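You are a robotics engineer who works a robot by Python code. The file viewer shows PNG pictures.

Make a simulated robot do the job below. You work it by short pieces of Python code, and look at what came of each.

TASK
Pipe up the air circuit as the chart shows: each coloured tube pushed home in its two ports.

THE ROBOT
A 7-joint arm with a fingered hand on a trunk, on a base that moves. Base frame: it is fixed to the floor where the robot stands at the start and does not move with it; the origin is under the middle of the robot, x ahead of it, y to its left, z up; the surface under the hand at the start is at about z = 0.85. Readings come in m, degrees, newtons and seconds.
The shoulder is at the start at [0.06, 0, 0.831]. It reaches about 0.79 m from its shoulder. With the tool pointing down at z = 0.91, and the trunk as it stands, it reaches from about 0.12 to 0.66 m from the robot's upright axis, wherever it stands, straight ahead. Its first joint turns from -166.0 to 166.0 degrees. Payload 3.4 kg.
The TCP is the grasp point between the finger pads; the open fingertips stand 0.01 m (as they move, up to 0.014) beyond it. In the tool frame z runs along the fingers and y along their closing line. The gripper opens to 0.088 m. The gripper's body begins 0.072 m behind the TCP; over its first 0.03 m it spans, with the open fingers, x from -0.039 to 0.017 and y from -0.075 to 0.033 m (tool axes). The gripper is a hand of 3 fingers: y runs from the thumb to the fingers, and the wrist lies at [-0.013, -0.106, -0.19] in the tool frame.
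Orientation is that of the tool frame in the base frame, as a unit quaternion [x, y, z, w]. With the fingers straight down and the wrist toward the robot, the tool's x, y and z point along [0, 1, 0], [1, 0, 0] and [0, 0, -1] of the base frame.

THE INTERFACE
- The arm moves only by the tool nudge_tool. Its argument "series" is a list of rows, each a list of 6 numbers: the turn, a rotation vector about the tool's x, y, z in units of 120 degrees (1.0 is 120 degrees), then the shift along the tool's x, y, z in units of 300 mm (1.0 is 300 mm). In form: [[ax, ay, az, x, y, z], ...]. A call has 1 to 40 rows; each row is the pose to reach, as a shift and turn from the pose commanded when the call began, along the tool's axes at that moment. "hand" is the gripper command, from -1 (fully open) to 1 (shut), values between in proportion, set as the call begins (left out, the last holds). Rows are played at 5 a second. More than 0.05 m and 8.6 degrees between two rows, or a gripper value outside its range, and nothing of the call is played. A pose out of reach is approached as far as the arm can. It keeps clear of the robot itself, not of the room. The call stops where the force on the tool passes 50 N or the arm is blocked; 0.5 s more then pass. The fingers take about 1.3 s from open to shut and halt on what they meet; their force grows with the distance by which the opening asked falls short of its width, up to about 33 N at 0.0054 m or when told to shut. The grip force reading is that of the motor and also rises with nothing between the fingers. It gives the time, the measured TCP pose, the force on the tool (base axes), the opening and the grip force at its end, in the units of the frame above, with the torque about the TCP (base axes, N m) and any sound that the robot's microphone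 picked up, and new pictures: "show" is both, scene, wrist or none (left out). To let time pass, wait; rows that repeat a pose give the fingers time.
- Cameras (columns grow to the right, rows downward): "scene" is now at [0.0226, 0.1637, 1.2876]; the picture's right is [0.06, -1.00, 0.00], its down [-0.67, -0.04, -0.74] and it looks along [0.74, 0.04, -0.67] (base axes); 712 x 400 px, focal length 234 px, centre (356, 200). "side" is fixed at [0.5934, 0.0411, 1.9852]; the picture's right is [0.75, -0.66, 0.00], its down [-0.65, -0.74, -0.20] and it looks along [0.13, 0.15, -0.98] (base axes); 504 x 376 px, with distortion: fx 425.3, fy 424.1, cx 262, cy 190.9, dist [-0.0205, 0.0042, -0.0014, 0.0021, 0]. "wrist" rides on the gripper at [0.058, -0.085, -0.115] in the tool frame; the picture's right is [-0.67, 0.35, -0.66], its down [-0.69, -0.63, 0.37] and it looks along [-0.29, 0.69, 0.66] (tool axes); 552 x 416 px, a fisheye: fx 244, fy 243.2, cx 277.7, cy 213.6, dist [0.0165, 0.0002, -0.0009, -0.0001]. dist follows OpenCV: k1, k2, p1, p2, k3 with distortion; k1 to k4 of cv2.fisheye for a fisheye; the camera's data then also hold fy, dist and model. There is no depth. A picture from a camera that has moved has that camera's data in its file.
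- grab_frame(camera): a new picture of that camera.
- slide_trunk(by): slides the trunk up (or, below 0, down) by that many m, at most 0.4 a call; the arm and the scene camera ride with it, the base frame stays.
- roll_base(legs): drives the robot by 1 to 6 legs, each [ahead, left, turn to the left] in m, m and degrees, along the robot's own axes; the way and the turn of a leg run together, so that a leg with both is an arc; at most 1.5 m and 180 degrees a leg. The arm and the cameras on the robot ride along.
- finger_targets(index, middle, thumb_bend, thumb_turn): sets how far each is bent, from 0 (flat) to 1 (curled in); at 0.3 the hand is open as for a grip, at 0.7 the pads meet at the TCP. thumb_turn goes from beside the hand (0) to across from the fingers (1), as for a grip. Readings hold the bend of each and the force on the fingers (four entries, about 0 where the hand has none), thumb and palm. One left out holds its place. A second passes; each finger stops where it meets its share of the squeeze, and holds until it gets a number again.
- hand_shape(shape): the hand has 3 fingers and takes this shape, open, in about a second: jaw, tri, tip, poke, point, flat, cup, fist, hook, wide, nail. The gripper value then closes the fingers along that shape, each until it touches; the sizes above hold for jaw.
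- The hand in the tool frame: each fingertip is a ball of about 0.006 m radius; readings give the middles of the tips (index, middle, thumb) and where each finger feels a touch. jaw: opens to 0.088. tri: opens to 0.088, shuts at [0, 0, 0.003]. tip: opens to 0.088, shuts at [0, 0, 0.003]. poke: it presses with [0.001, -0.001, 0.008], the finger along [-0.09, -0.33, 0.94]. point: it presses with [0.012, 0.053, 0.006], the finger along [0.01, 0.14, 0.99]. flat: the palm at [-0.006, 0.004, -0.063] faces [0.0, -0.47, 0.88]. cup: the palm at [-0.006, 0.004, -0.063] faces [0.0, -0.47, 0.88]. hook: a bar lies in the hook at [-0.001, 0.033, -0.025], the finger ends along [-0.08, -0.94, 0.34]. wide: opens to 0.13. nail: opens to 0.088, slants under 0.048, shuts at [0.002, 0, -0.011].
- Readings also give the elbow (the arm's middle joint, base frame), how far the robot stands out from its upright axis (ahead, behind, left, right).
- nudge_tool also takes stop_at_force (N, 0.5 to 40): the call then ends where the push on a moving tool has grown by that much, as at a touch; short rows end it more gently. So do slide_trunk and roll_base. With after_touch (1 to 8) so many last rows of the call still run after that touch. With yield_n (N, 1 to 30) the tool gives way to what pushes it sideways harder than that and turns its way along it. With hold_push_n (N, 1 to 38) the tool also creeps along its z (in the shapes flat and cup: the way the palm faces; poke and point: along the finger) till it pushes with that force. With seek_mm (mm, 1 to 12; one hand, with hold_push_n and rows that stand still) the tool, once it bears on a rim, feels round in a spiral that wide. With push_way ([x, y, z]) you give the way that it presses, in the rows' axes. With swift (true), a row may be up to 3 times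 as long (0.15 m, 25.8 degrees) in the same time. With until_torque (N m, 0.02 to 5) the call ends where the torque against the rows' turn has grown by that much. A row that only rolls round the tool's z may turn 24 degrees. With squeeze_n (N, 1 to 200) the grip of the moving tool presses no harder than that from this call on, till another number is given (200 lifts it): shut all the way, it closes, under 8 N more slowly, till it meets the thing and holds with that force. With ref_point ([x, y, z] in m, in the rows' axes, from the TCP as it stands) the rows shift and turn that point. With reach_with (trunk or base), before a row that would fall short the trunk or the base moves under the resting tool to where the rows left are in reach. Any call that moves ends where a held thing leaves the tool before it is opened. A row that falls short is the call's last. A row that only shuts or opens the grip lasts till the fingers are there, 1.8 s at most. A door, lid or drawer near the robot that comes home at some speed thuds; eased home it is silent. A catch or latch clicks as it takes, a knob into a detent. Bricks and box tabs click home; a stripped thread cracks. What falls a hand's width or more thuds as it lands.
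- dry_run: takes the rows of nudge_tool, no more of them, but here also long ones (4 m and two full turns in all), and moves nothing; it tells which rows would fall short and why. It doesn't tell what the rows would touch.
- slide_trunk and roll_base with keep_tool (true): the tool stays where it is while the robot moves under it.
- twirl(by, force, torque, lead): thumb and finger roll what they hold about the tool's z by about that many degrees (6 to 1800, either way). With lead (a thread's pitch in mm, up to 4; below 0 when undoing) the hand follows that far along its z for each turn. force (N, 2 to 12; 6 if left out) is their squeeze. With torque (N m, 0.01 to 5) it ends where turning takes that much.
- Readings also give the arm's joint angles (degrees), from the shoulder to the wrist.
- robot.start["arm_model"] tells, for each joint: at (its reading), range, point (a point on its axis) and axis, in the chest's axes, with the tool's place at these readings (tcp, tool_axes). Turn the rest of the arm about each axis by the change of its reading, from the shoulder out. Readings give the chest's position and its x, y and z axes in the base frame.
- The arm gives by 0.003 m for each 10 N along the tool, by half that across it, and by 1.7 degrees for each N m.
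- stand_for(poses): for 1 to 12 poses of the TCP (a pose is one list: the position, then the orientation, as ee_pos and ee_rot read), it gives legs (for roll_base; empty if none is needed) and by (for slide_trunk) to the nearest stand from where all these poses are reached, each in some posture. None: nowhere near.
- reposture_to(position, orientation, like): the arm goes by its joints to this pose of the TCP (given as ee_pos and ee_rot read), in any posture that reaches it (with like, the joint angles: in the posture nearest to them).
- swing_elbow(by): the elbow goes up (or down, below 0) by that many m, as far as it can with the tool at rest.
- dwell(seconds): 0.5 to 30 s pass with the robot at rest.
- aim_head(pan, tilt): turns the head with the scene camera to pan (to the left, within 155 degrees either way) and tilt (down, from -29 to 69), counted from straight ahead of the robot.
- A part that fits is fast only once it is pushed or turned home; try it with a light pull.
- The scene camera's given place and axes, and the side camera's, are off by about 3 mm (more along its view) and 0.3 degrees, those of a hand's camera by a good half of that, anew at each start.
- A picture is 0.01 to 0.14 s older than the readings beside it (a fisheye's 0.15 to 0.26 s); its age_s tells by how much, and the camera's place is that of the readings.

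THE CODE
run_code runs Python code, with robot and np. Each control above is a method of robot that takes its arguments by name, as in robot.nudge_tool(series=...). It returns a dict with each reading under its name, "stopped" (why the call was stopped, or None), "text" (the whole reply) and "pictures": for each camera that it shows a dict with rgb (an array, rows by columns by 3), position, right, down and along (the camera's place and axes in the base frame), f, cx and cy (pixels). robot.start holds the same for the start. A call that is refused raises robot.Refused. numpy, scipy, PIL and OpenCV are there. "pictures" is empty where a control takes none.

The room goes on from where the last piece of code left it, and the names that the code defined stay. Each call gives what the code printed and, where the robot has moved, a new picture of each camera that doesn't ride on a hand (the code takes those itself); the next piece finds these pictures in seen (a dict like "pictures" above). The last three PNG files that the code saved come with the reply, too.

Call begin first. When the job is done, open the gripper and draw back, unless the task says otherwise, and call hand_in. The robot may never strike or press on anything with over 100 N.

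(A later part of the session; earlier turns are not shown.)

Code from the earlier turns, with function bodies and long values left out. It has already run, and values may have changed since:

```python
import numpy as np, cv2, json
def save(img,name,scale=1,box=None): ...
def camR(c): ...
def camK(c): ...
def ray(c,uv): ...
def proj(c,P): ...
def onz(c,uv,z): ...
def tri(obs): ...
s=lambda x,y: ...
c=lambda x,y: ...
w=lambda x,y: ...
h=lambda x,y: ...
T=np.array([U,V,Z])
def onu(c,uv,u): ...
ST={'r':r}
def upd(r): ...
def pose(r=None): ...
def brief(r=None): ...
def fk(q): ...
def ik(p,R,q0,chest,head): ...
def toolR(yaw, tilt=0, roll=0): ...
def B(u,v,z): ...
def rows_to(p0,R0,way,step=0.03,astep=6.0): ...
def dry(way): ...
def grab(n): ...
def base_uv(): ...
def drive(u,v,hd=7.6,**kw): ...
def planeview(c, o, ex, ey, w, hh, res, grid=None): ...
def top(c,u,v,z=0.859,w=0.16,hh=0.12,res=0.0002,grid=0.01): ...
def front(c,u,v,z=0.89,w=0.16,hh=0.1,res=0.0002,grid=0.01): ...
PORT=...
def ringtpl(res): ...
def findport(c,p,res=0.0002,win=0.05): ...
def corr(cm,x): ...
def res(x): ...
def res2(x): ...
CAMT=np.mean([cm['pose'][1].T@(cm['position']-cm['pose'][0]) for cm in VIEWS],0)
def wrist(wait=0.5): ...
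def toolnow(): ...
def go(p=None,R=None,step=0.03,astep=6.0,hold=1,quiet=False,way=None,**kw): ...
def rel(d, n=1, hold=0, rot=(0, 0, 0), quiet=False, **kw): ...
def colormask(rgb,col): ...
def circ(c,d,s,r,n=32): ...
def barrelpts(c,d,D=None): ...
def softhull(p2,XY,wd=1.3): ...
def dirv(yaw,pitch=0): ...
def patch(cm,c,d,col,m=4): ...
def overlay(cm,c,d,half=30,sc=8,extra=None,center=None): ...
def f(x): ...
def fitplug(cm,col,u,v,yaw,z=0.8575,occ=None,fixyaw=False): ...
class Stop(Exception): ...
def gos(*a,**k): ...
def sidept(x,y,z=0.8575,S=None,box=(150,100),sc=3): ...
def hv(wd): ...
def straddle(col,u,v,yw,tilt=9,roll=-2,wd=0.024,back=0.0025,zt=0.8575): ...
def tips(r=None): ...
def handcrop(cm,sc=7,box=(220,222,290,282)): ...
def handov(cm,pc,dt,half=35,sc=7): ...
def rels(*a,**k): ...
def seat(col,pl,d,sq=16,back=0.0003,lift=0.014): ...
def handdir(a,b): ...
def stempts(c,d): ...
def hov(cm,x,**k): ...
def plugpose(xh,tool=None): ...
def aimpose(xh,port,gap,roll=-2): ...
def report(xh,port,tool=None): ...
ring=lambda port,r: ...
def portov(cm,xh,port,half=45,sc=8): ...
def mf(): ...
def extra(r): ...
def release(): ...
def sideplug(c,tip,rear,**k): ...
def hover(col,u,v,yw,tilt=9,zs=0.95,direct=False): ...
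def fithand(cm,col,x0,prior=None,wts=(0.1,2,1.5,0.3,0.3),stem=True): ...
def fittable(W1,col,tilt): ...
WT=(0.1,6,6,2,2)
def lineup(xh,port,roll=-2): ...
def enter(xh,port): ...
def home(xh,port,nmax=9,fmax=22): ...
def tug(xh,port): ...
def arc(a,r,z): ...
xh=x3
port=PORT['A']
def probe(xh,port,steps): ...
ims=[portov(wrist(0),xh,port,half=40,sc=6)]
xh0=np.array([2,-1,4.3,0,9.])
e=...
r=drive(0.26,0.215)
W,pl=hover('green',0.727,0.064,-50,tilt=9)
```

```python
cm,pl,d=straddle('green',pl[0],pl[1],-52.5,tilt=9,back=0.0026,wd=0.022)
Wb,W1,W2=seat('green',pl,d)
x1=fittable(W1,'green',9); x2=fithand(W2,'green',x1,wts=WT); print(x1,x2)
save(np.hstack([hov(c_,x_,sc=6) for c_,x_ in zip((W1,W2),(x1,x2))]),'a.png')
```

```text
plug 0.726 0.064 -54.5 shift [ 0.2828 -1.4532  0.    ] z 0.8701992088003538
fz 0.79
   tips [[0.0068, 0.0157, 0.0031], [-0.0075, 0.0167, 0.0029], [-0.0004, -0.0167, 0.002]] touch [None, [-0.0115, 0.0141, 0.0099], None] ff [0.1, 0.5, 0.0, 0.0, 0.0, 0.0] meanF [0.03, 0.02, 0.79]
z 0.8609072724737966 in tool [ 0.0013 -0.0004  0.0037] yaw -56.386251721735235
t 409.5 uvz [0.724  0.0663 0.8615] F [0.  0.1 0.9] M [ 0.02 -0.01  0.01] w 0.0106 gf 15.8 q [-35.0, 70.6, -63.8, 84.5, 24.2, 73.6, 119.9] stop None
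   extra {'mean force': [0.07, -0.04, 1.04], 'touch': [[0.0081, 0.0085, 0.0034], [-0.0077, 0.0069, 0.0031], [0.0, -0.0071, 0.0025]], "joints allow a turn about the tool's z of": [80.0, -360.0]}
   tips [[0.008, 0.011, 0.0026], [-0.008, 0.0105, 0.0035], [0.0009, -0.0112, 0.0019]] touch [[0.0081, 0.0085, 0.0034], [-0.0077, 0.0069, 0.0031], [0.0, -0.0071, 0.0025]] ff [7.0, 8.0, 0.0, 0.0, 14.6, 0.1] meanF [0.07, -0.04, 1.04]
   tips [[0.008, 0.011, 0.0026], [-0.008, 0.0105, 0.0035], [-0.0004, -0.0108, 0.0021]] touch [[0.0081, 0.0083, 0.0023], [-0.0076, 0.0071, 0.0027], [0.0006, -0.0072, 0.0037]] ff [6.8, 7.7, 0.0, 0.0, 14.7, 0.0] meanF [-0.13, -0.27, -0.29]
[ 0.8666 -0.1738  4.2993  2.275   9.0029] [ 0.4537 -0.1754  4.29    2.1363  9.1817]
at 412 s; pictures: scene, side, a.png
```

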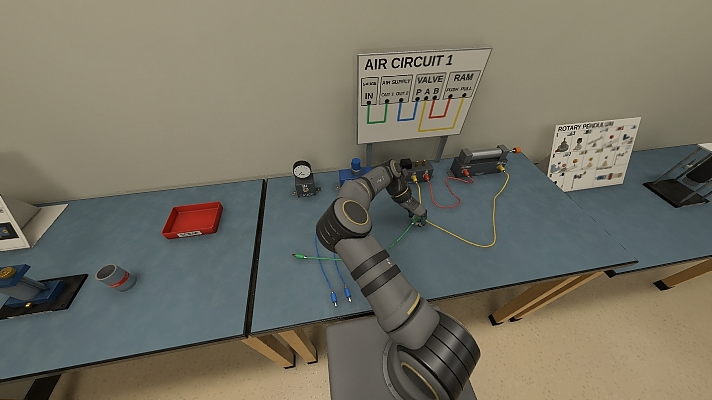

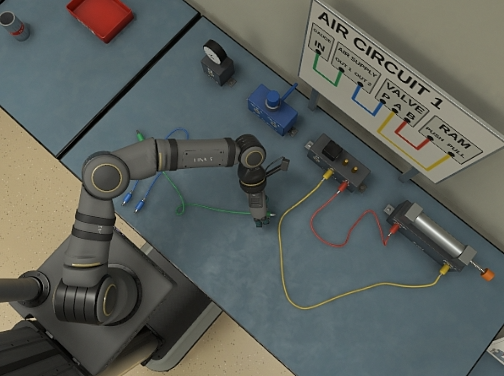

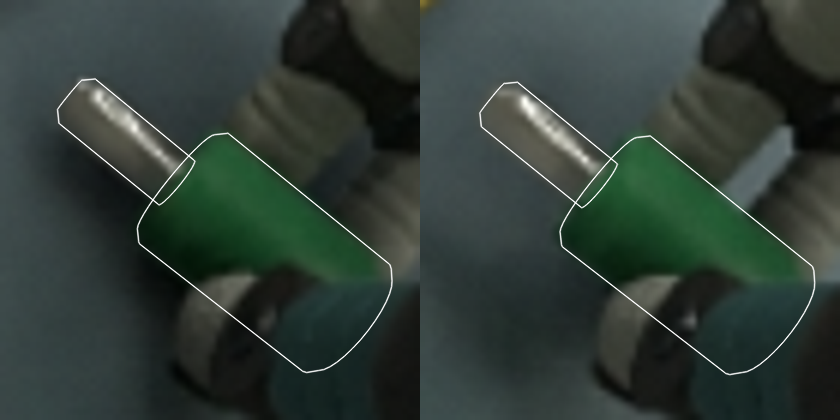

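```python
way=[(B(0.735,0.08,0.90),toolR(-48,9,-2)),(B(0.78,0.18,0.925),toolR(-15,9,5)),(B(0.795,0.29,0.925),toolR(5,9,25))]
way2=[(B(0.81,0.38,0.915),toolR(5,9,45)),(B(0.83,0.436,0.895),toolR(0,9,50))]
print(dry(way+way2))
gos(way=way,step=0.014,astep=4,hold=0); tips()
W3=wrist(); print(findport(W3,PORT['O1']))
save(grab('side')['rgb'],'c.png',4,(90,80,310,260))
gos(way=way2,step=0.012,astep=4); tips()
W4=wrist(); x3=fithand(W4,'green',x1,wts=WT); print(x3); print(findport(W4,PORT['IN']))
save(hov(W4,x3),'a.png'); save(W4['rgb'],'b.png',2)
print(dry([aimpose(x3,PORT['IN'],-0.02,50)]))
```

```text
every row is in reach
fingertips at the last pose, as now bent (base frame): [[0.775, 0.538, 0.888], [0.759, 0.538, 0.887], [0.765, 0.551, 0.905]]
t 416.2 uvz [0.7944 0.2911 0.9258] F [-0.1  0.2 -0.1] M [0.   0.02 0.  ] w 0.0102 gf 16.1 q [-50.1, 42.2, -52.3, 93.2, 25.1, 52.9, 84.2] stop None
   extra {'touch': [[0.0069, 0.0066, 0.0033], [-0.0074, 0.0068, 0.0029], [-0.0015, -0.007, 0.003]], "joints allow a turn about the tool's z of": [100.0, -50.0]}
   err mm [ 0.3 -0.3  1. ] deg [ 0.51 -0.4  -0.29]
   tips [[0.0068, 0.0109, 0.0026], [-0.008, 0.0105, 0.0035], [-0.0011, -0.011, 0.0019]] touch [[0.0069, 0.0066, 0.0033], [-0.0074, 0.0068, 0.0029], [-0.0015, -0.007, 0.003]] ff [7.5, 7.8, 0.1, 0.0, 15.3, 0.1] meanF None
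(0.9264283180236816, array([160.0415, 127.5024]), array([0.9223, 0.2654, 0.8881]))
t 420.2 uvz [0.8292 0.4366 0.8947] F [0.2 0.3 0.7] M [-0.02 -0.01  0.  ] w 0.0102 gf 15.3 q [-41.4, 51.6, -36.8, 76.9, 46.9, 55.5, 88.7] stop None
   extra {'touch': [[0.0071, 0.0068, 0.003], [-0.0085, 0.0061, 0.0029], [-0.0007, -0.0069, 0.003]], "joints allow a turn about the tool's z of": [60.0, -40.0]}
   err mm [ 0.2 -0.4  0.7] deg [-0.46  0.11 -0.06]
   tips [[0.0068, 0.0109, 0.0026], [-0.008, 0.0105, 0.0035], [-0.0011, -0.011, 0.0019]] touch [[0.0071, 0.0068, 0.003], [-0.0085, 0.0061, 0.0029], [-0.0007, -0.0069, 0.003]] ff [7.0, 8.0, 0.0, 0.0, 14.8, 0.0] meanF None
[-0.0426 -0.7112  4.6884  0.9117  9.9817]
(0.8864548206329346, array([155.6764, 165.2489]), array([0.922 , 0.4354, 0.8913]))
every row is in reach
fingertips at the last pose, as now bent (base frame): [[0.857, 0.545, 0.883], [0.842, 0.545, 0.881], [0.847, 0.558, 0.899]]
at 421 s; pictures: scene, side, c.png, a.png, b.png
```

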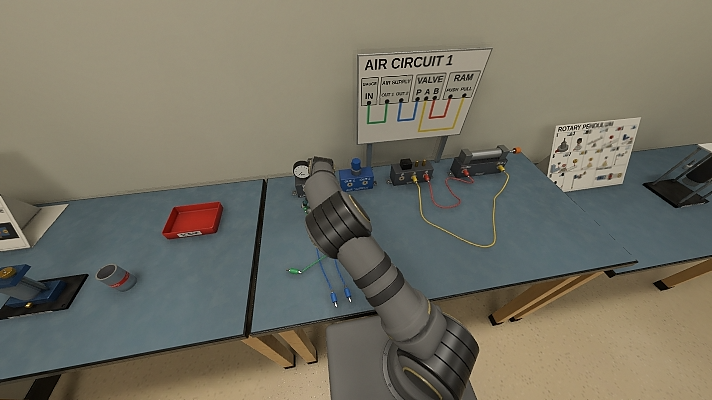

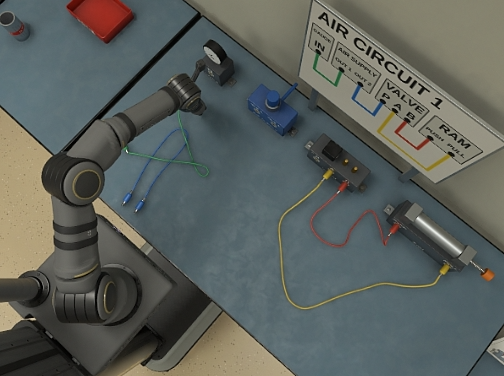

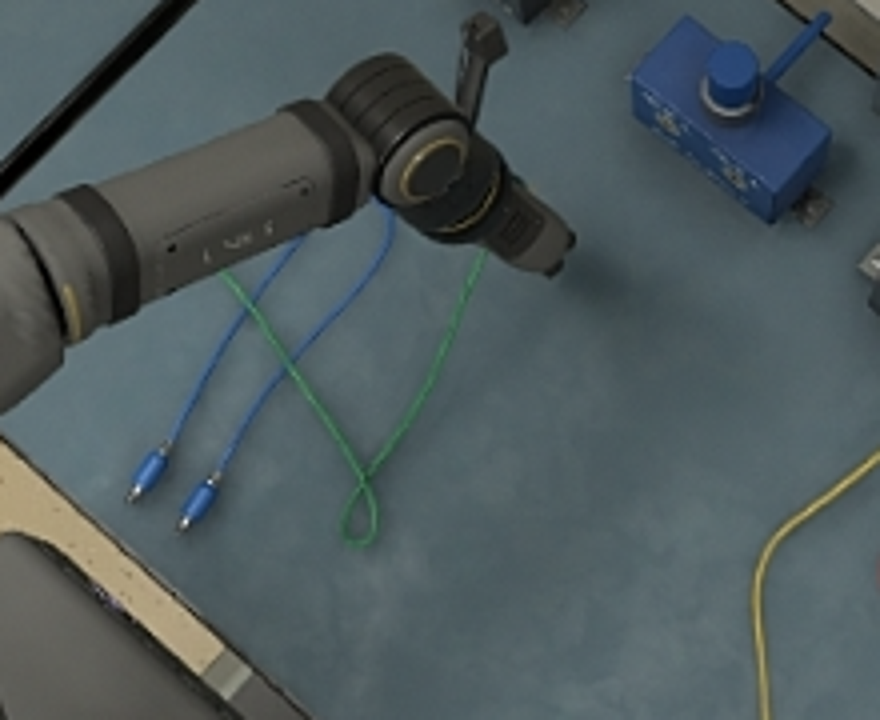

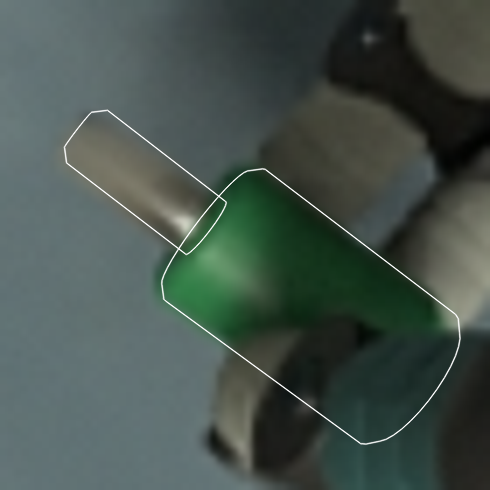

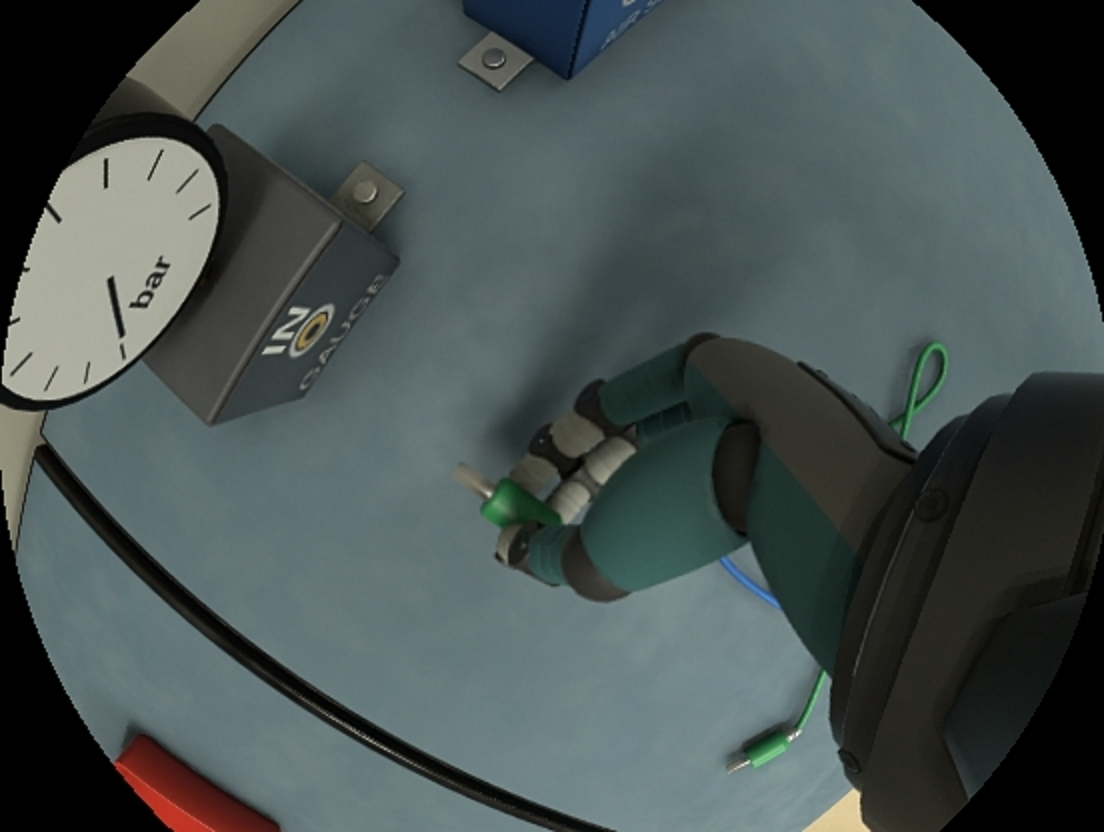

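```python
PORT['IN']=[0.9224,0.4360,0.8895]; port=PORT['IN']
xh=np.array([0.6,-0.9,4.7,0.5,10.0])
p,R=aimpose(xh,port,-0.02,55); cam=T@(p+R@CAMT); print('cam',cam,'to dial rim',np.hypot(cam[1]-0.437,cam[2]-0.967)-0.031)
q,e=ik(p,R,np.array(ST['r']['joint angles']),np.array(ST['r']['chest position']),8.1); print(np.round(q),e)
lineup(xh,port,roll=55); e=enter(xh,port); brief()
Wz=wrist(0); save(Wz['rgb'],'b.png',2); save(portov(Wz,xh,port,half=40,sc=6),'a.png')
save(grab('scene')['rgb'],'c.png',6,(260,130,400,240))
```

```text
cam [0.9505 0.3805 1.0315] to dial rim 0.05474583542978377
[-24.  71. -33.  39.  51.  67.  95.] 0.0005995417314996162
   tip-port mm [-22.4    0.91  -1.46] yaw,pitch [ 0.2 -0.1]
   tip-port mm [-17.1    1.19  -0.98] yaw,pitch [ 0.3 -0.2]
   tip-port mm [-13.41   1.55  -1.89] yaw,pitch [ 0.1 -0.2]
   tip-port mm [-3.24  0.34  1.01] yaw,pitch [ 0.2 -0.2]
stopped in row 8: the force on the tool changed by as much as was asked; the commanded pose now lies on the row's line, as far along as the tool got None
   tip-port mm [ 3.56 -1.74 -0.03] yaw,pitch [ 0.2 -0.1]
F [-0.5 -0.4  0.5]
   tips [[0.0077, 0.01, 0.0027], [-0.008, 0.0105, 0.0025], [-0.0011, -0.011, 0.0019]] touch [[0.0067, 0.007, 0.0022], [-0.0077, 0.0062, 0.0015], [-0.0009, -0.0082, 0.0035]] ff [7.3, 7.8, 0.0, 0.0, 15.6, 0.0] meanF [-0.42, -0.43, 0.49]
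t 426.9 uvz [0.898  0.4314 0.8914] F [-0.4 -0.1  0.4] M [ 0.   -0.06 -0.02] w 0.0101 gf 16.0 q [-27.4, 65.5, -32.3, 50.4, 51.0, 63.2, 90.7] stop None
   extra {'mean force': [-0.42, -0.43, 0.49], 'touch': [[0.0067, 0.007, 0.0022], [-0.0077, 0.0062, 0.0015], [-0.0009, -0.0082, 0.0035]]}
at 427 s; pictures: scene, side, b.png, a.png, c.png
```

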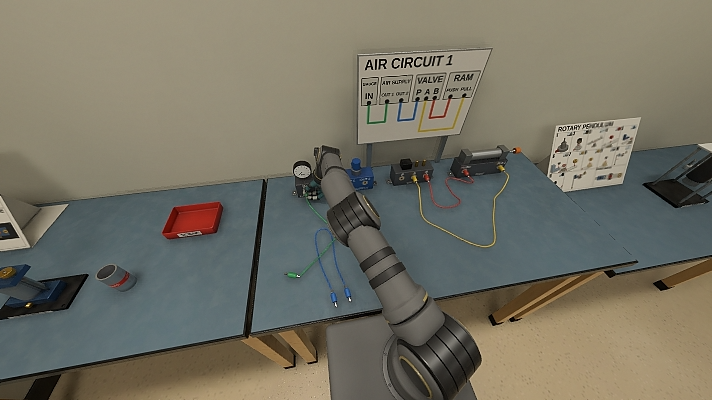

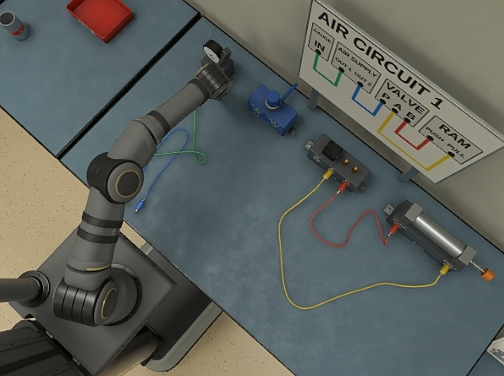

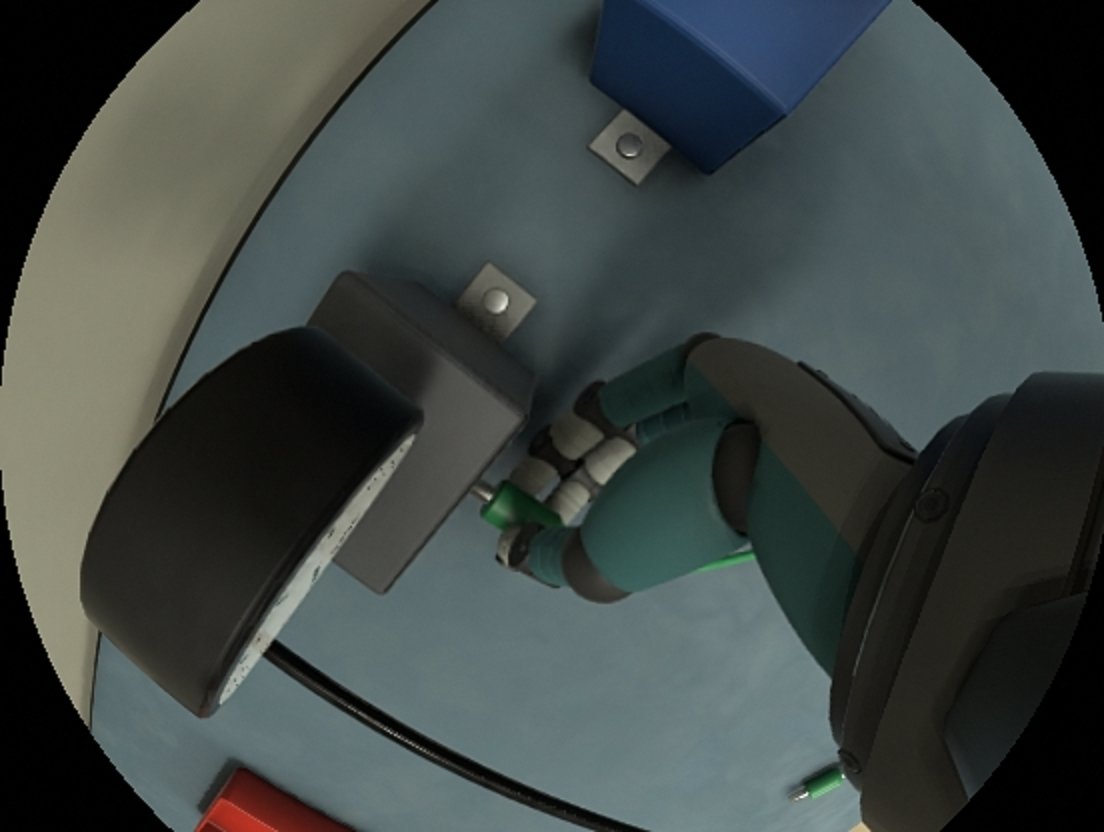

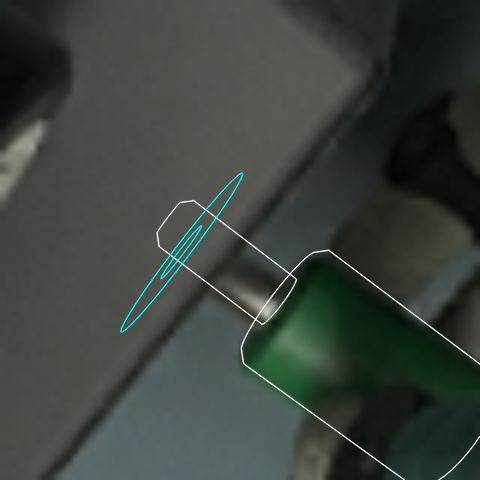

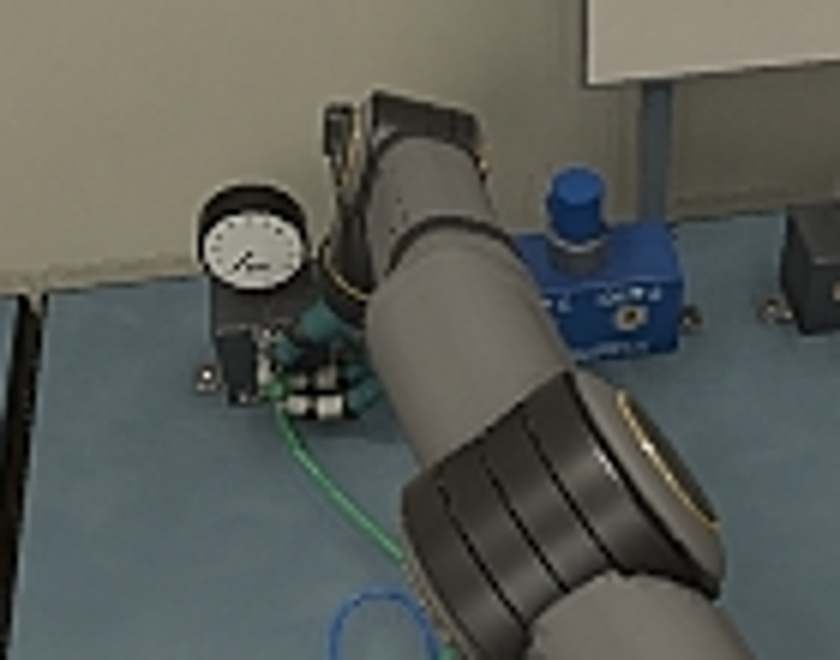

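```python
r=rel([0.003,0,0],n=2,hold=2,stop_at_force=6,quiet=True); print(mf(),r['stopped']); e=report(xh,port)
ims=[portov(wrist(0),xh,port,half=40,sc=6)]
if mf()[0]>-5.5 and e[0]>4:
    hd=home(xh,port); print(hd); ims.append(portov(wrist(0),xh,port,half=40,sc=6))
    if hd: print(tug(xh,port))
save(np.hstack(ims),'a.png')
```

```text
[-3.5 -0.8  0.3] None
   tip-port mm [ 6.77 -0.67  0.17] yaw,pitch [ 0.3 -0.3]
[-4.9 -0.3  0.3] 16.0 {}   tip-port mm [ 7.4  -1.21 -0.55] yaw,pitch [ 0.2 -0.2]
[-6.8 -0.8 -0.4] 16.1 {}   tip-port mm [ 8.33 -0.73  0.93] yaw,pitch [ 0.1 -0.4]
[-9.4 -0.8  0.6] 16.1 {}   tip-port mm [ 9.82 -0.57  0.13] yaw,pitch [ 0.4 -0.3]
[-12.   -1.1   0.8] 16.4 {}   tip-port mm [10.61 -0.75  0.16] yaw,pitch [ 0.3 -0.4]
[-14.3  -0.3   0.3] 15.6 {}   tip-port mm [12.67 -1.21  1.34] yaw,pitch [ 0.4 -0.5]
[-11.2  -1.5  -0.6] 16.1 {'heard': 'snap'}   tip-port mm [15.3  -0.54  0.86] yaw,pitch [ 0.2 -0.4]
   tips [[0.0059, 0.0099, 0.003], [-0.008, 0.0105, 0.0025], [-0.0022, -0.0107, 0.0018]] touch [[0.0054, 0.0068, 0.003], [-0.0078, 0.0067, 0.0032], [-0.0018, -0.0075, 0.0028]] ff [7.9, 8.4, 0.1, 0.0, 14.8, 0.0] meanF [-10.9, -2.99, -0.58]
snap
[-13.7  -1.2  -0.8] {}   tip-port mm [15.49 -0.51  0.35] yaw,pitch [ 0.4 -0.5]
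[-8.7  0.1 -0.6] {}   tip-port mm [15.21 -1.14  0.69] yaw,pitch [ 0.3 -0.3]
[-2.3  1.2  0.9] {}   tip-port mm [13.63 -0.96  0.43] yaw,pitch [ 0.2 -0.1]
[1.1 1.1 0.5] {}   tip-port mm [13.45 -0.33  1.04] yaw,pitch [0.2 0.1]
[2.8 1.7 0. ] {}   tip-port mm [12.78 -0.68  1.12] yaw,pitch [0.2 0. ]
relaxed [-0.6  1.6  1.2]
True
at 439 s; pictures: scene, side, a.png
```

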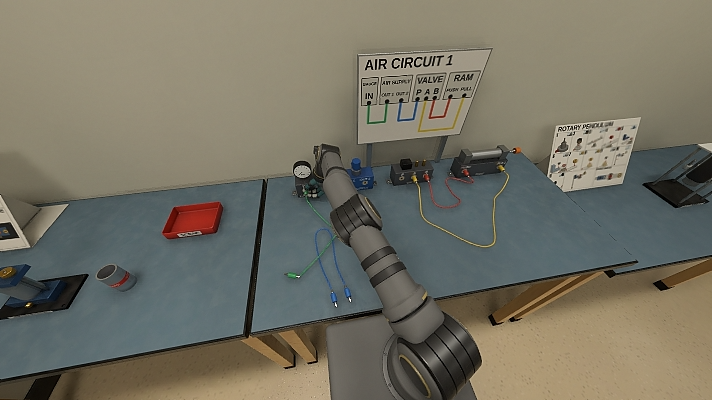

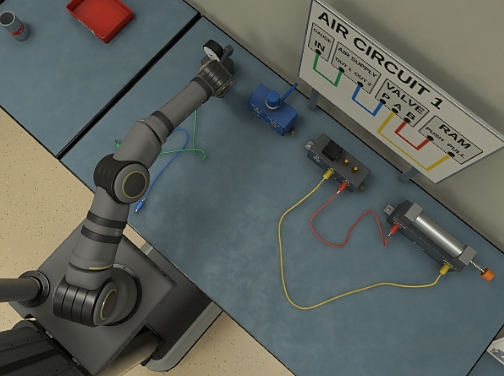

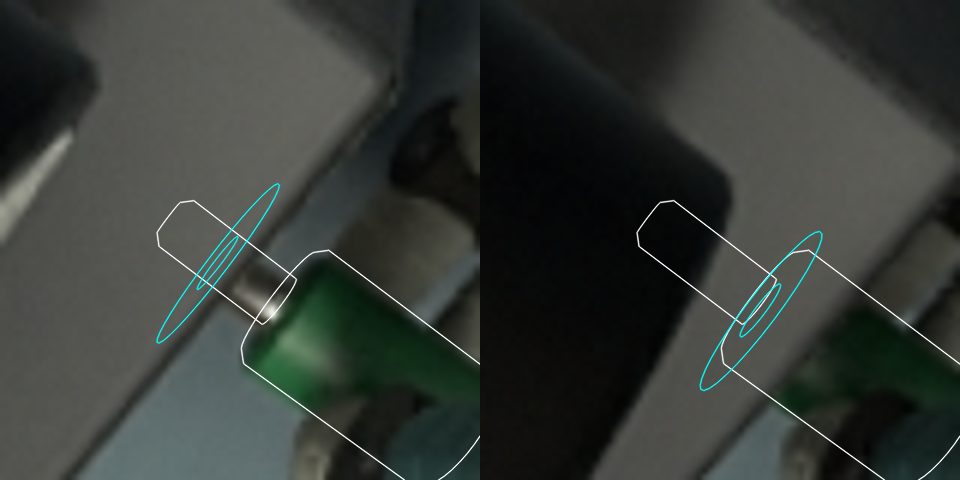

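```python
def release():
    rels([0,0,0],hold=5,hand=hv(0.03),quiet=True); print(mf(),extra(ST['r']))
    zt=T@toolnow()[1][:,2]; d=-zt*0.035+np.array([-0.004,0,0])
    r=rel(d,n=5,quiet=True,stop_at_force=5); print(r['stopped'],extra(r)); assert not r['stopped']
release()
gos(B(0.83,0.41,0.94),toolR(0,15,45),quiet=True)
W=wrist(); save(top(W,0.90,0.436,0.8892,w=0.08,hh=0.08,res=0.000125),'a.png')
gos(B(0.72,0.45,0.97),toolR(30,10,10),quiet=True)
W=wrist(); save(W['rgb'],'b.png',2)
Sn=grab('side'); Cn=grab('scene'); save(Cn['rgb'],'c.png',5,(240,170,440,330))
```

```text
[-0.3  0.1  0.2] {}
None {}
at 447 s; pictures: scene, side, a.png, b.png, c.png
```

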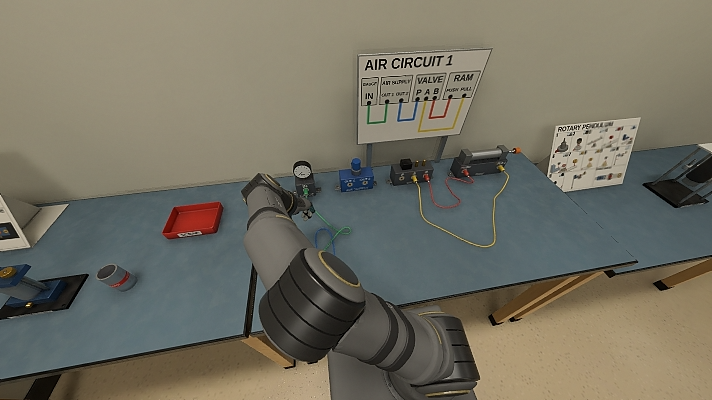

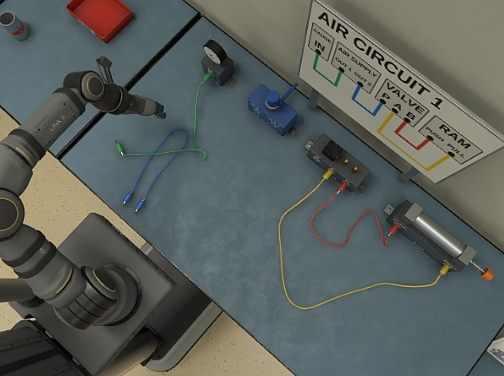

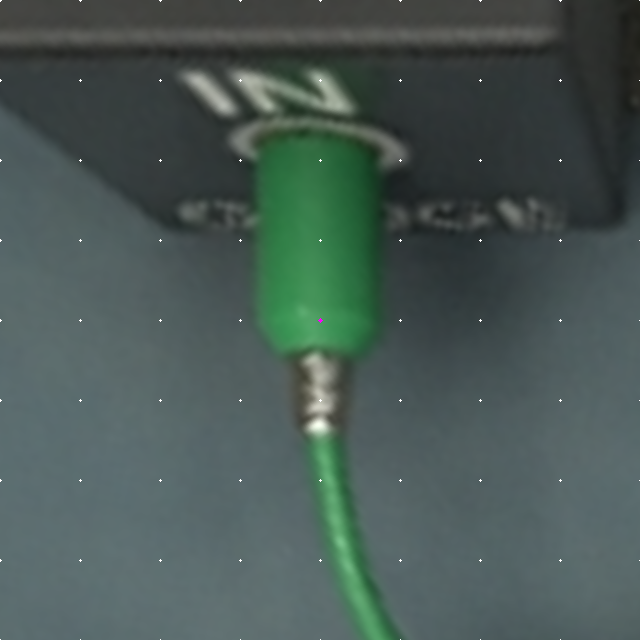

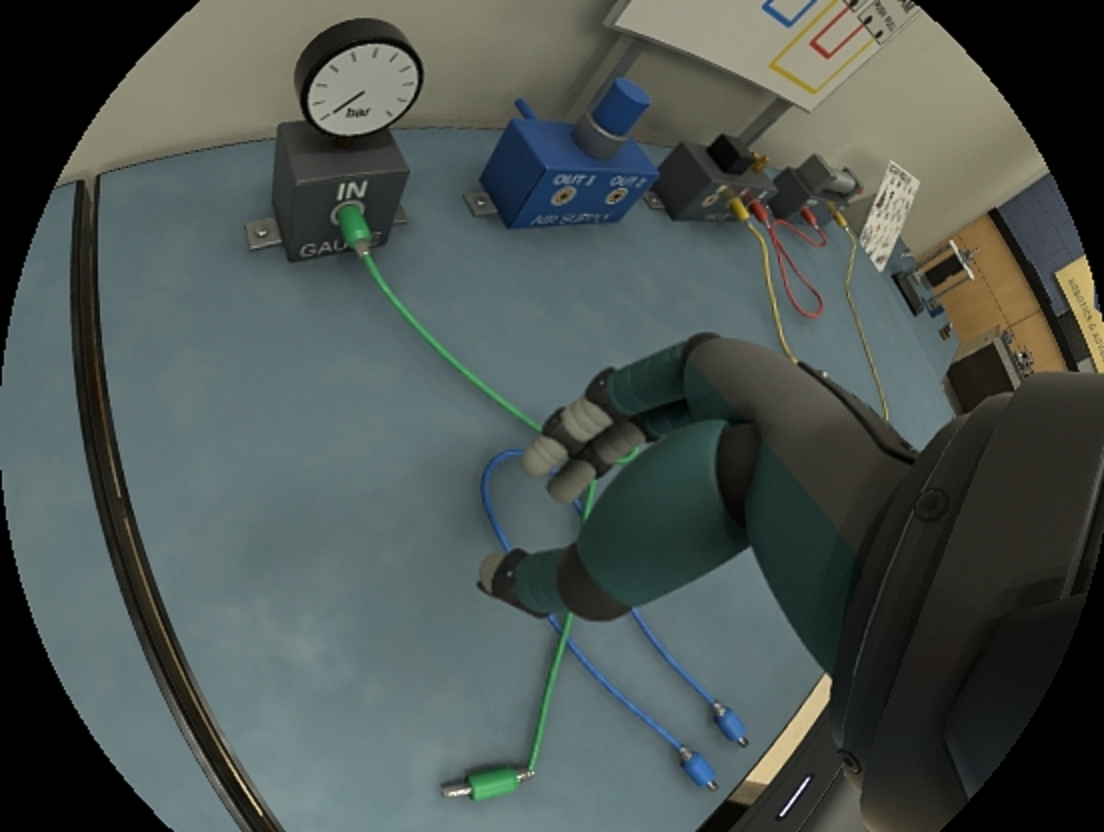

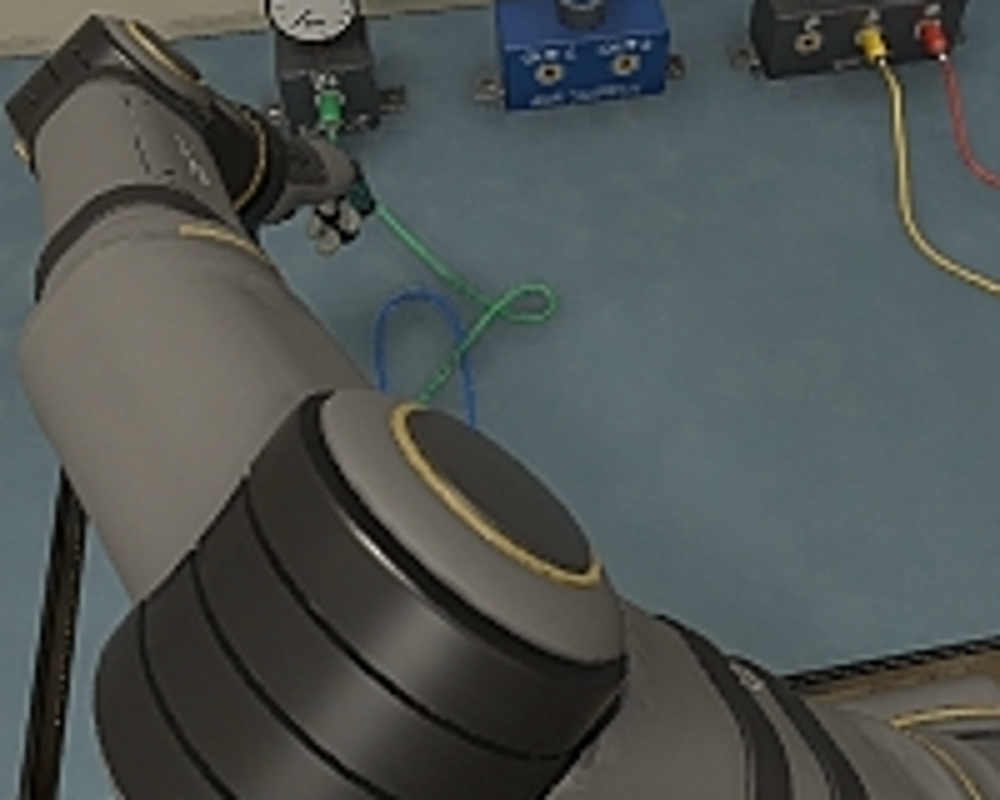

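```python
a,b,cc=[T@onz(W,h(*p),0.8575) for p in [(445,790),(532,774),(494,783)]]; yw=np.degrees(np.arctan2(*(a-b)[1::-1])); print(cc,yw)
print(dry([(B(cc[0],cc[1],0.95),toolR(yw,8,-2)),(B(cc[0],cc[1],0.86),toolR(yw,8,-2))]))
W,pl=hover('green',cc[0],cc[1],yw,tilt=8)
save(W['rgb'],'b.png',2)
cm,pl,d=straddle('green',*pl,tilt=8,back=0.003,wd=0.022)
save(np.hstack([overlay(W,B(pl[0],pl[1],0.8575),dirv(pl[2]),half=50,sc=5),overlay(cm,B(pl[0],pl[1],0.8575),dirv(pl[2]),half=50,sc=5)]),'a.png')
```

```text
[0.5992 0.4892 0.8575] 65.42359351047041
every row is in reach
fingertips at the last pose, as now bent (base frame): [[0.554, 0.565, 0.859], [0.55, 0.552, 0.857], [0.511, 0.571, 0.856]]
t 450.5 uvz [0.5831 0.4828 0.8995] F [-0.2  1.   0.4] M [-0.01  0.01  0.01] w 0.0288 gf 0.1 q [-114.5, 28.3, -55.9, 127.7, -31.4, 30.8, 117.7] stop None
   extra {"joints allow a turn about the tool's z of": [150.0, 0.0]}
   err mm [ 0.3 -0.2  0.2] deg [-0.15  0.16 -0.12]
hover fit (np.float64(0.6007844849302573), np.float64(0.48908260014377386), np.float64(68.75164492744572))
plug 0.6006 0.4879 67.7 shift [-0.0709 -0.2662  0.    ] z 0.8704044406097093
at 454 s; pictures: scene, side, b.png, a.png
```

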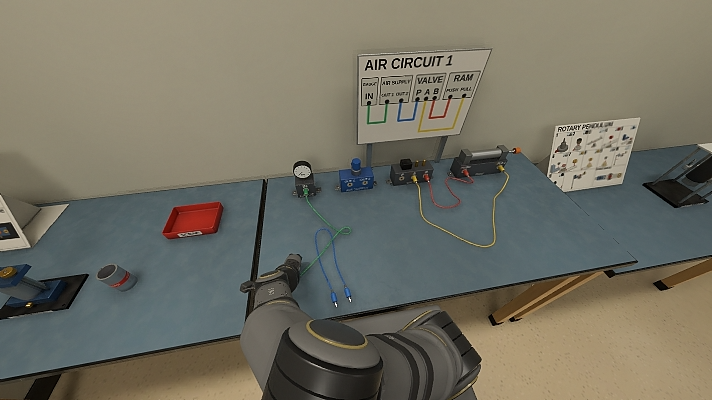

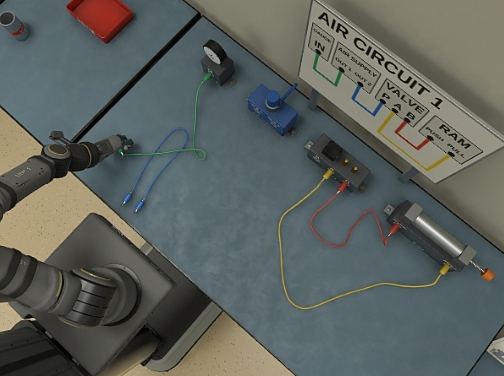

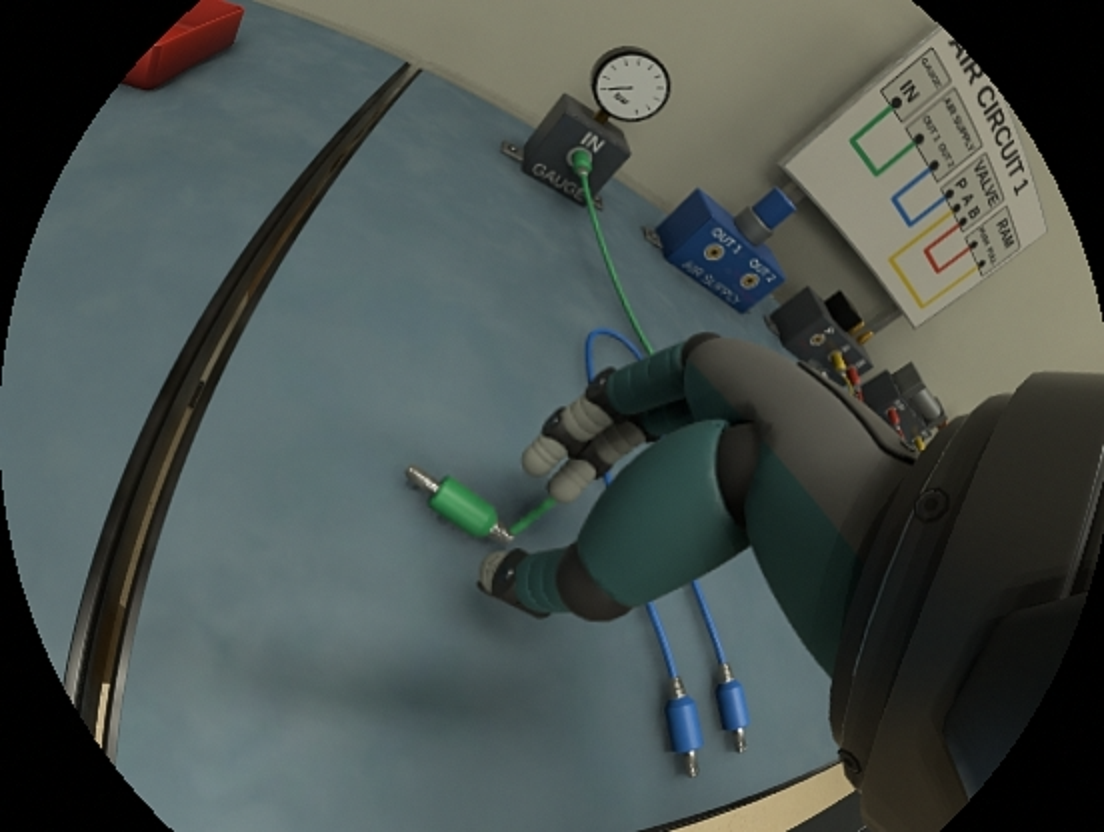

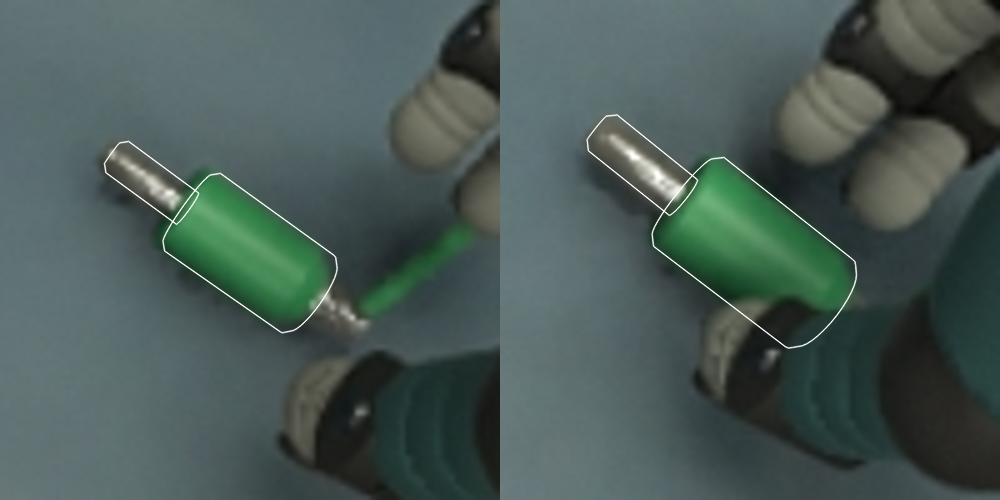

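```python
Wb,W1,W2=seat('green',pl,d)
x1=fittable(W1,'green',8); x2=fithand(W2,'green',x1,wts=WT); print(x1,x2)
save(np.hstack([hov(c_,x_,sc=6) for c_,x_ in zip((W1,W2),(x1,x2))]),'a.png')
way=[(B(0.615,0.495,0.91),toolR(68,8,-2)),(B(0.70,0.49,0.955),toolR(55,8,3)),(B(0.79,0.41,0.975),toolR(25,8,12))]
way2=[(B(0.82,0.31,0.95),toolR(0,8,15)),(B(0.838,0.2664,0.897),toolR(0,8,15))]
print(dry(way+way2))
```

```text
fz 1.79
   tips [[0.0072, 0.0166, 0.0045], [-0.0068, 0.0175, 0.0028], [0.0001, -0.0172, 0.0035]] touch [None, None, [-0.005, -0.0197, 0.0099]] ff [0.1, 0.1, 0.0, 0.0, 2.5, 0.0] meanF [-0.11, -0.42, 3.03]
z 0.8616519076709002 in tool [ 0.0028 -0.0005  0.0046] yaw 67.46467624390482
t 460.2 uvz [0.5983 0.4856 0.8602] F [0.  0.  1.4] M [-0.01  0.03  0.02] w 0.0095 gf 10.7 q [-107.8, 37.6, -51.4, 126.6, -30.2, 20.2, 117.4] stop None
   extra {'mean force': [0.2, -0.14, 1.97], 'touch': [[0.0068, 0.0067, 0.003], [-0.0061, 0.0078, 0.0025], [-0.0002, -0.0066, 0.0025]], "joints allow a turn about the tool's z of": [150.0, 0.0]}
   tips [[0.0086, 0.0101, 0.0033], [-0.0075, 0.0103, 0.0029], [-0.0007, -0.011, 0.0018]] touch [[0.0068, 0.0067, 0.003], [-0.0061, 0.0078, 0.0025], [-0.0002, -0.0066, 0.0025]] ff [5.9, 5.1, 0.0, 0.0, 10.8, 0.1] meanF [0.2, -0.14, 1.97]
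   tips [[0.0086, 0.0101, 0.0033], [-0.0075, 0.0103, 0.0029], [-0.0007, -0.011, 0.0018]] touch [[0.0068, 0.0056, 0.0027], [-0.0041, 0.007, 0.0032], [-0.0003, -0.0068, 0.0013]] ff [6.0, 4.8, 0.0, 0.1, 10.9, 0.0] meanF [-0.23, 0.1, 0.08]
[ 2.7208 -1.0831  4.2993 -6.7005  8.0066] [ 2.7298 -1.1224  4.3066 -6.6993  8.176 ]
every row is in reach
fingertips at the last pose, as now bent (base frame): [[0.804, 0.366, 0.893], [0.79, 0.364, 0.891], [0.793, 0.385, 0.899]]
at 463 s; pictures: scene, side, a.png
```

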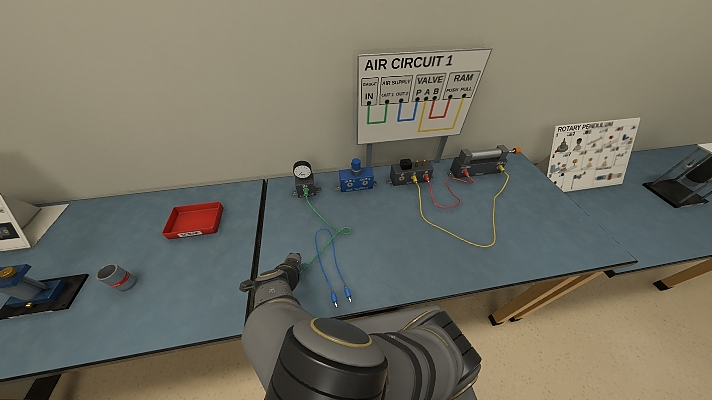

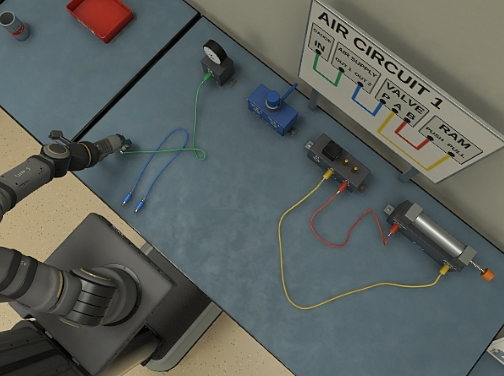

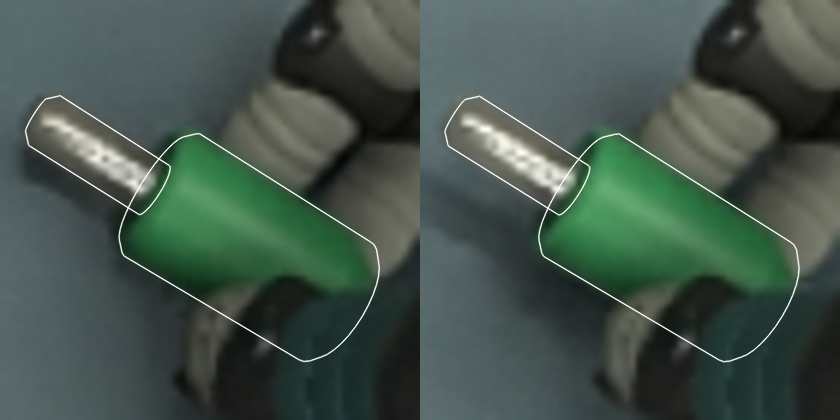

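```python
gos(way=way,step=0.013,astep=4,hold=0); tips()
save(grab('side')['rgb'],'c.png',4,(90,60,310,240))
gos(way=way2,step=0.012,astep=4); tips()
W4=wrist(); x3=fithand(W4,'green',x1,wts=WT); print(x3); print(findport(W4,PORT['O1']),findport(W4,PORT['O2']))
save(hov(W4,x3),'a.png'); save(W4['rgb'],'b.png',2)
print(dry([aimpose(x3,PORT['O1'],-0.02,15)]))
```

```text
t 467.6 uvz [0.7889 0.4111 0.9761] F [0.1 0.4 0.2] M [-0.03  0.   -0.01] w 0.0093 gf 11.3 q [-58.8, 40.7, -42.3, 80.0, 0.9, 61.0, 94.0] stop None
   extra {'touch': [[0.0072, 0.0065, 0.0029], [-0.0053, 0.0075, 0.0034], [-0.0002, -0.0068, 0.0018]], "joints allow a turn about the tool's z of": [50.0, -70.0]}
   err mm [-0.9  0.   0.4] deg [-0.09  0.06 -0.  ]
   tips [[0.0068, 0.0095, 0.0028], [-0.008, 0.0107, 0.003], [0.0003, -0.0109, 0.0017]] touch [[0.0072, 0.0065, 0.0029], [-0.0053, 0.0075, 0.0034], [-0.0002, -0.0068, 0.0018]] ff [6.2, 3.8, 0.0, 0.0, 10.2, 0.0] meanF None
t 471.2 uvz [0.8395 0.2662 0.8962] F [-0.8 -0.4  1. ] M [-0.    0.04 -0.03] w 0.0096 gf 10.4 q [-38.7, 53.0, -41.7, 76.0, 10.6, 57.4, 99.2] stop None
   extra {'touch': [[0.0069, 0.0064, 0.0032], [-0.0058, 0.0069, 0.0025], [0.0003, -0.0075, 0.0019]], "joints allow a turn about the tool's z of": [50.0, -220.0]}
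   err mm [ 1.9  0.6 -0.7] deg [-0.23  0.03  0.11]
   tips [[0.0068, 0.0095, 0.0028], [-0.008, 0.0107, 0.003], [-0.0008, -0.0114, 0.0015]] touch [[0.0069, 0.0064, 0.0032], [-0.0058, 0.0069, 0.0025], [0.0003, -0.0075, 0.0019]] ff [6.2, 4.0, 0.1, 0.1, 10.2, 0.1] meanF None
[ 2.6088 -1.15    4.3339 -6.8718  8.2851]
(0.8820527195930481, array([163.9692, 178.1245]), array([0.9223, 0.2666, 0.8861])) (0.8101443648338318, array([219.9937, 125.6536]), array([0.9223, 0.206 , 0.8869]))
every row is in reach
fingertips at the last pose, as now bent (base frame): [[0.876, 0.374, 0.889], [0.861, 0.373, 0.887], [0.868, 0.394, 0.895]]
at 472 s; pictures: scene, side, c.png, a.png, b.png
```

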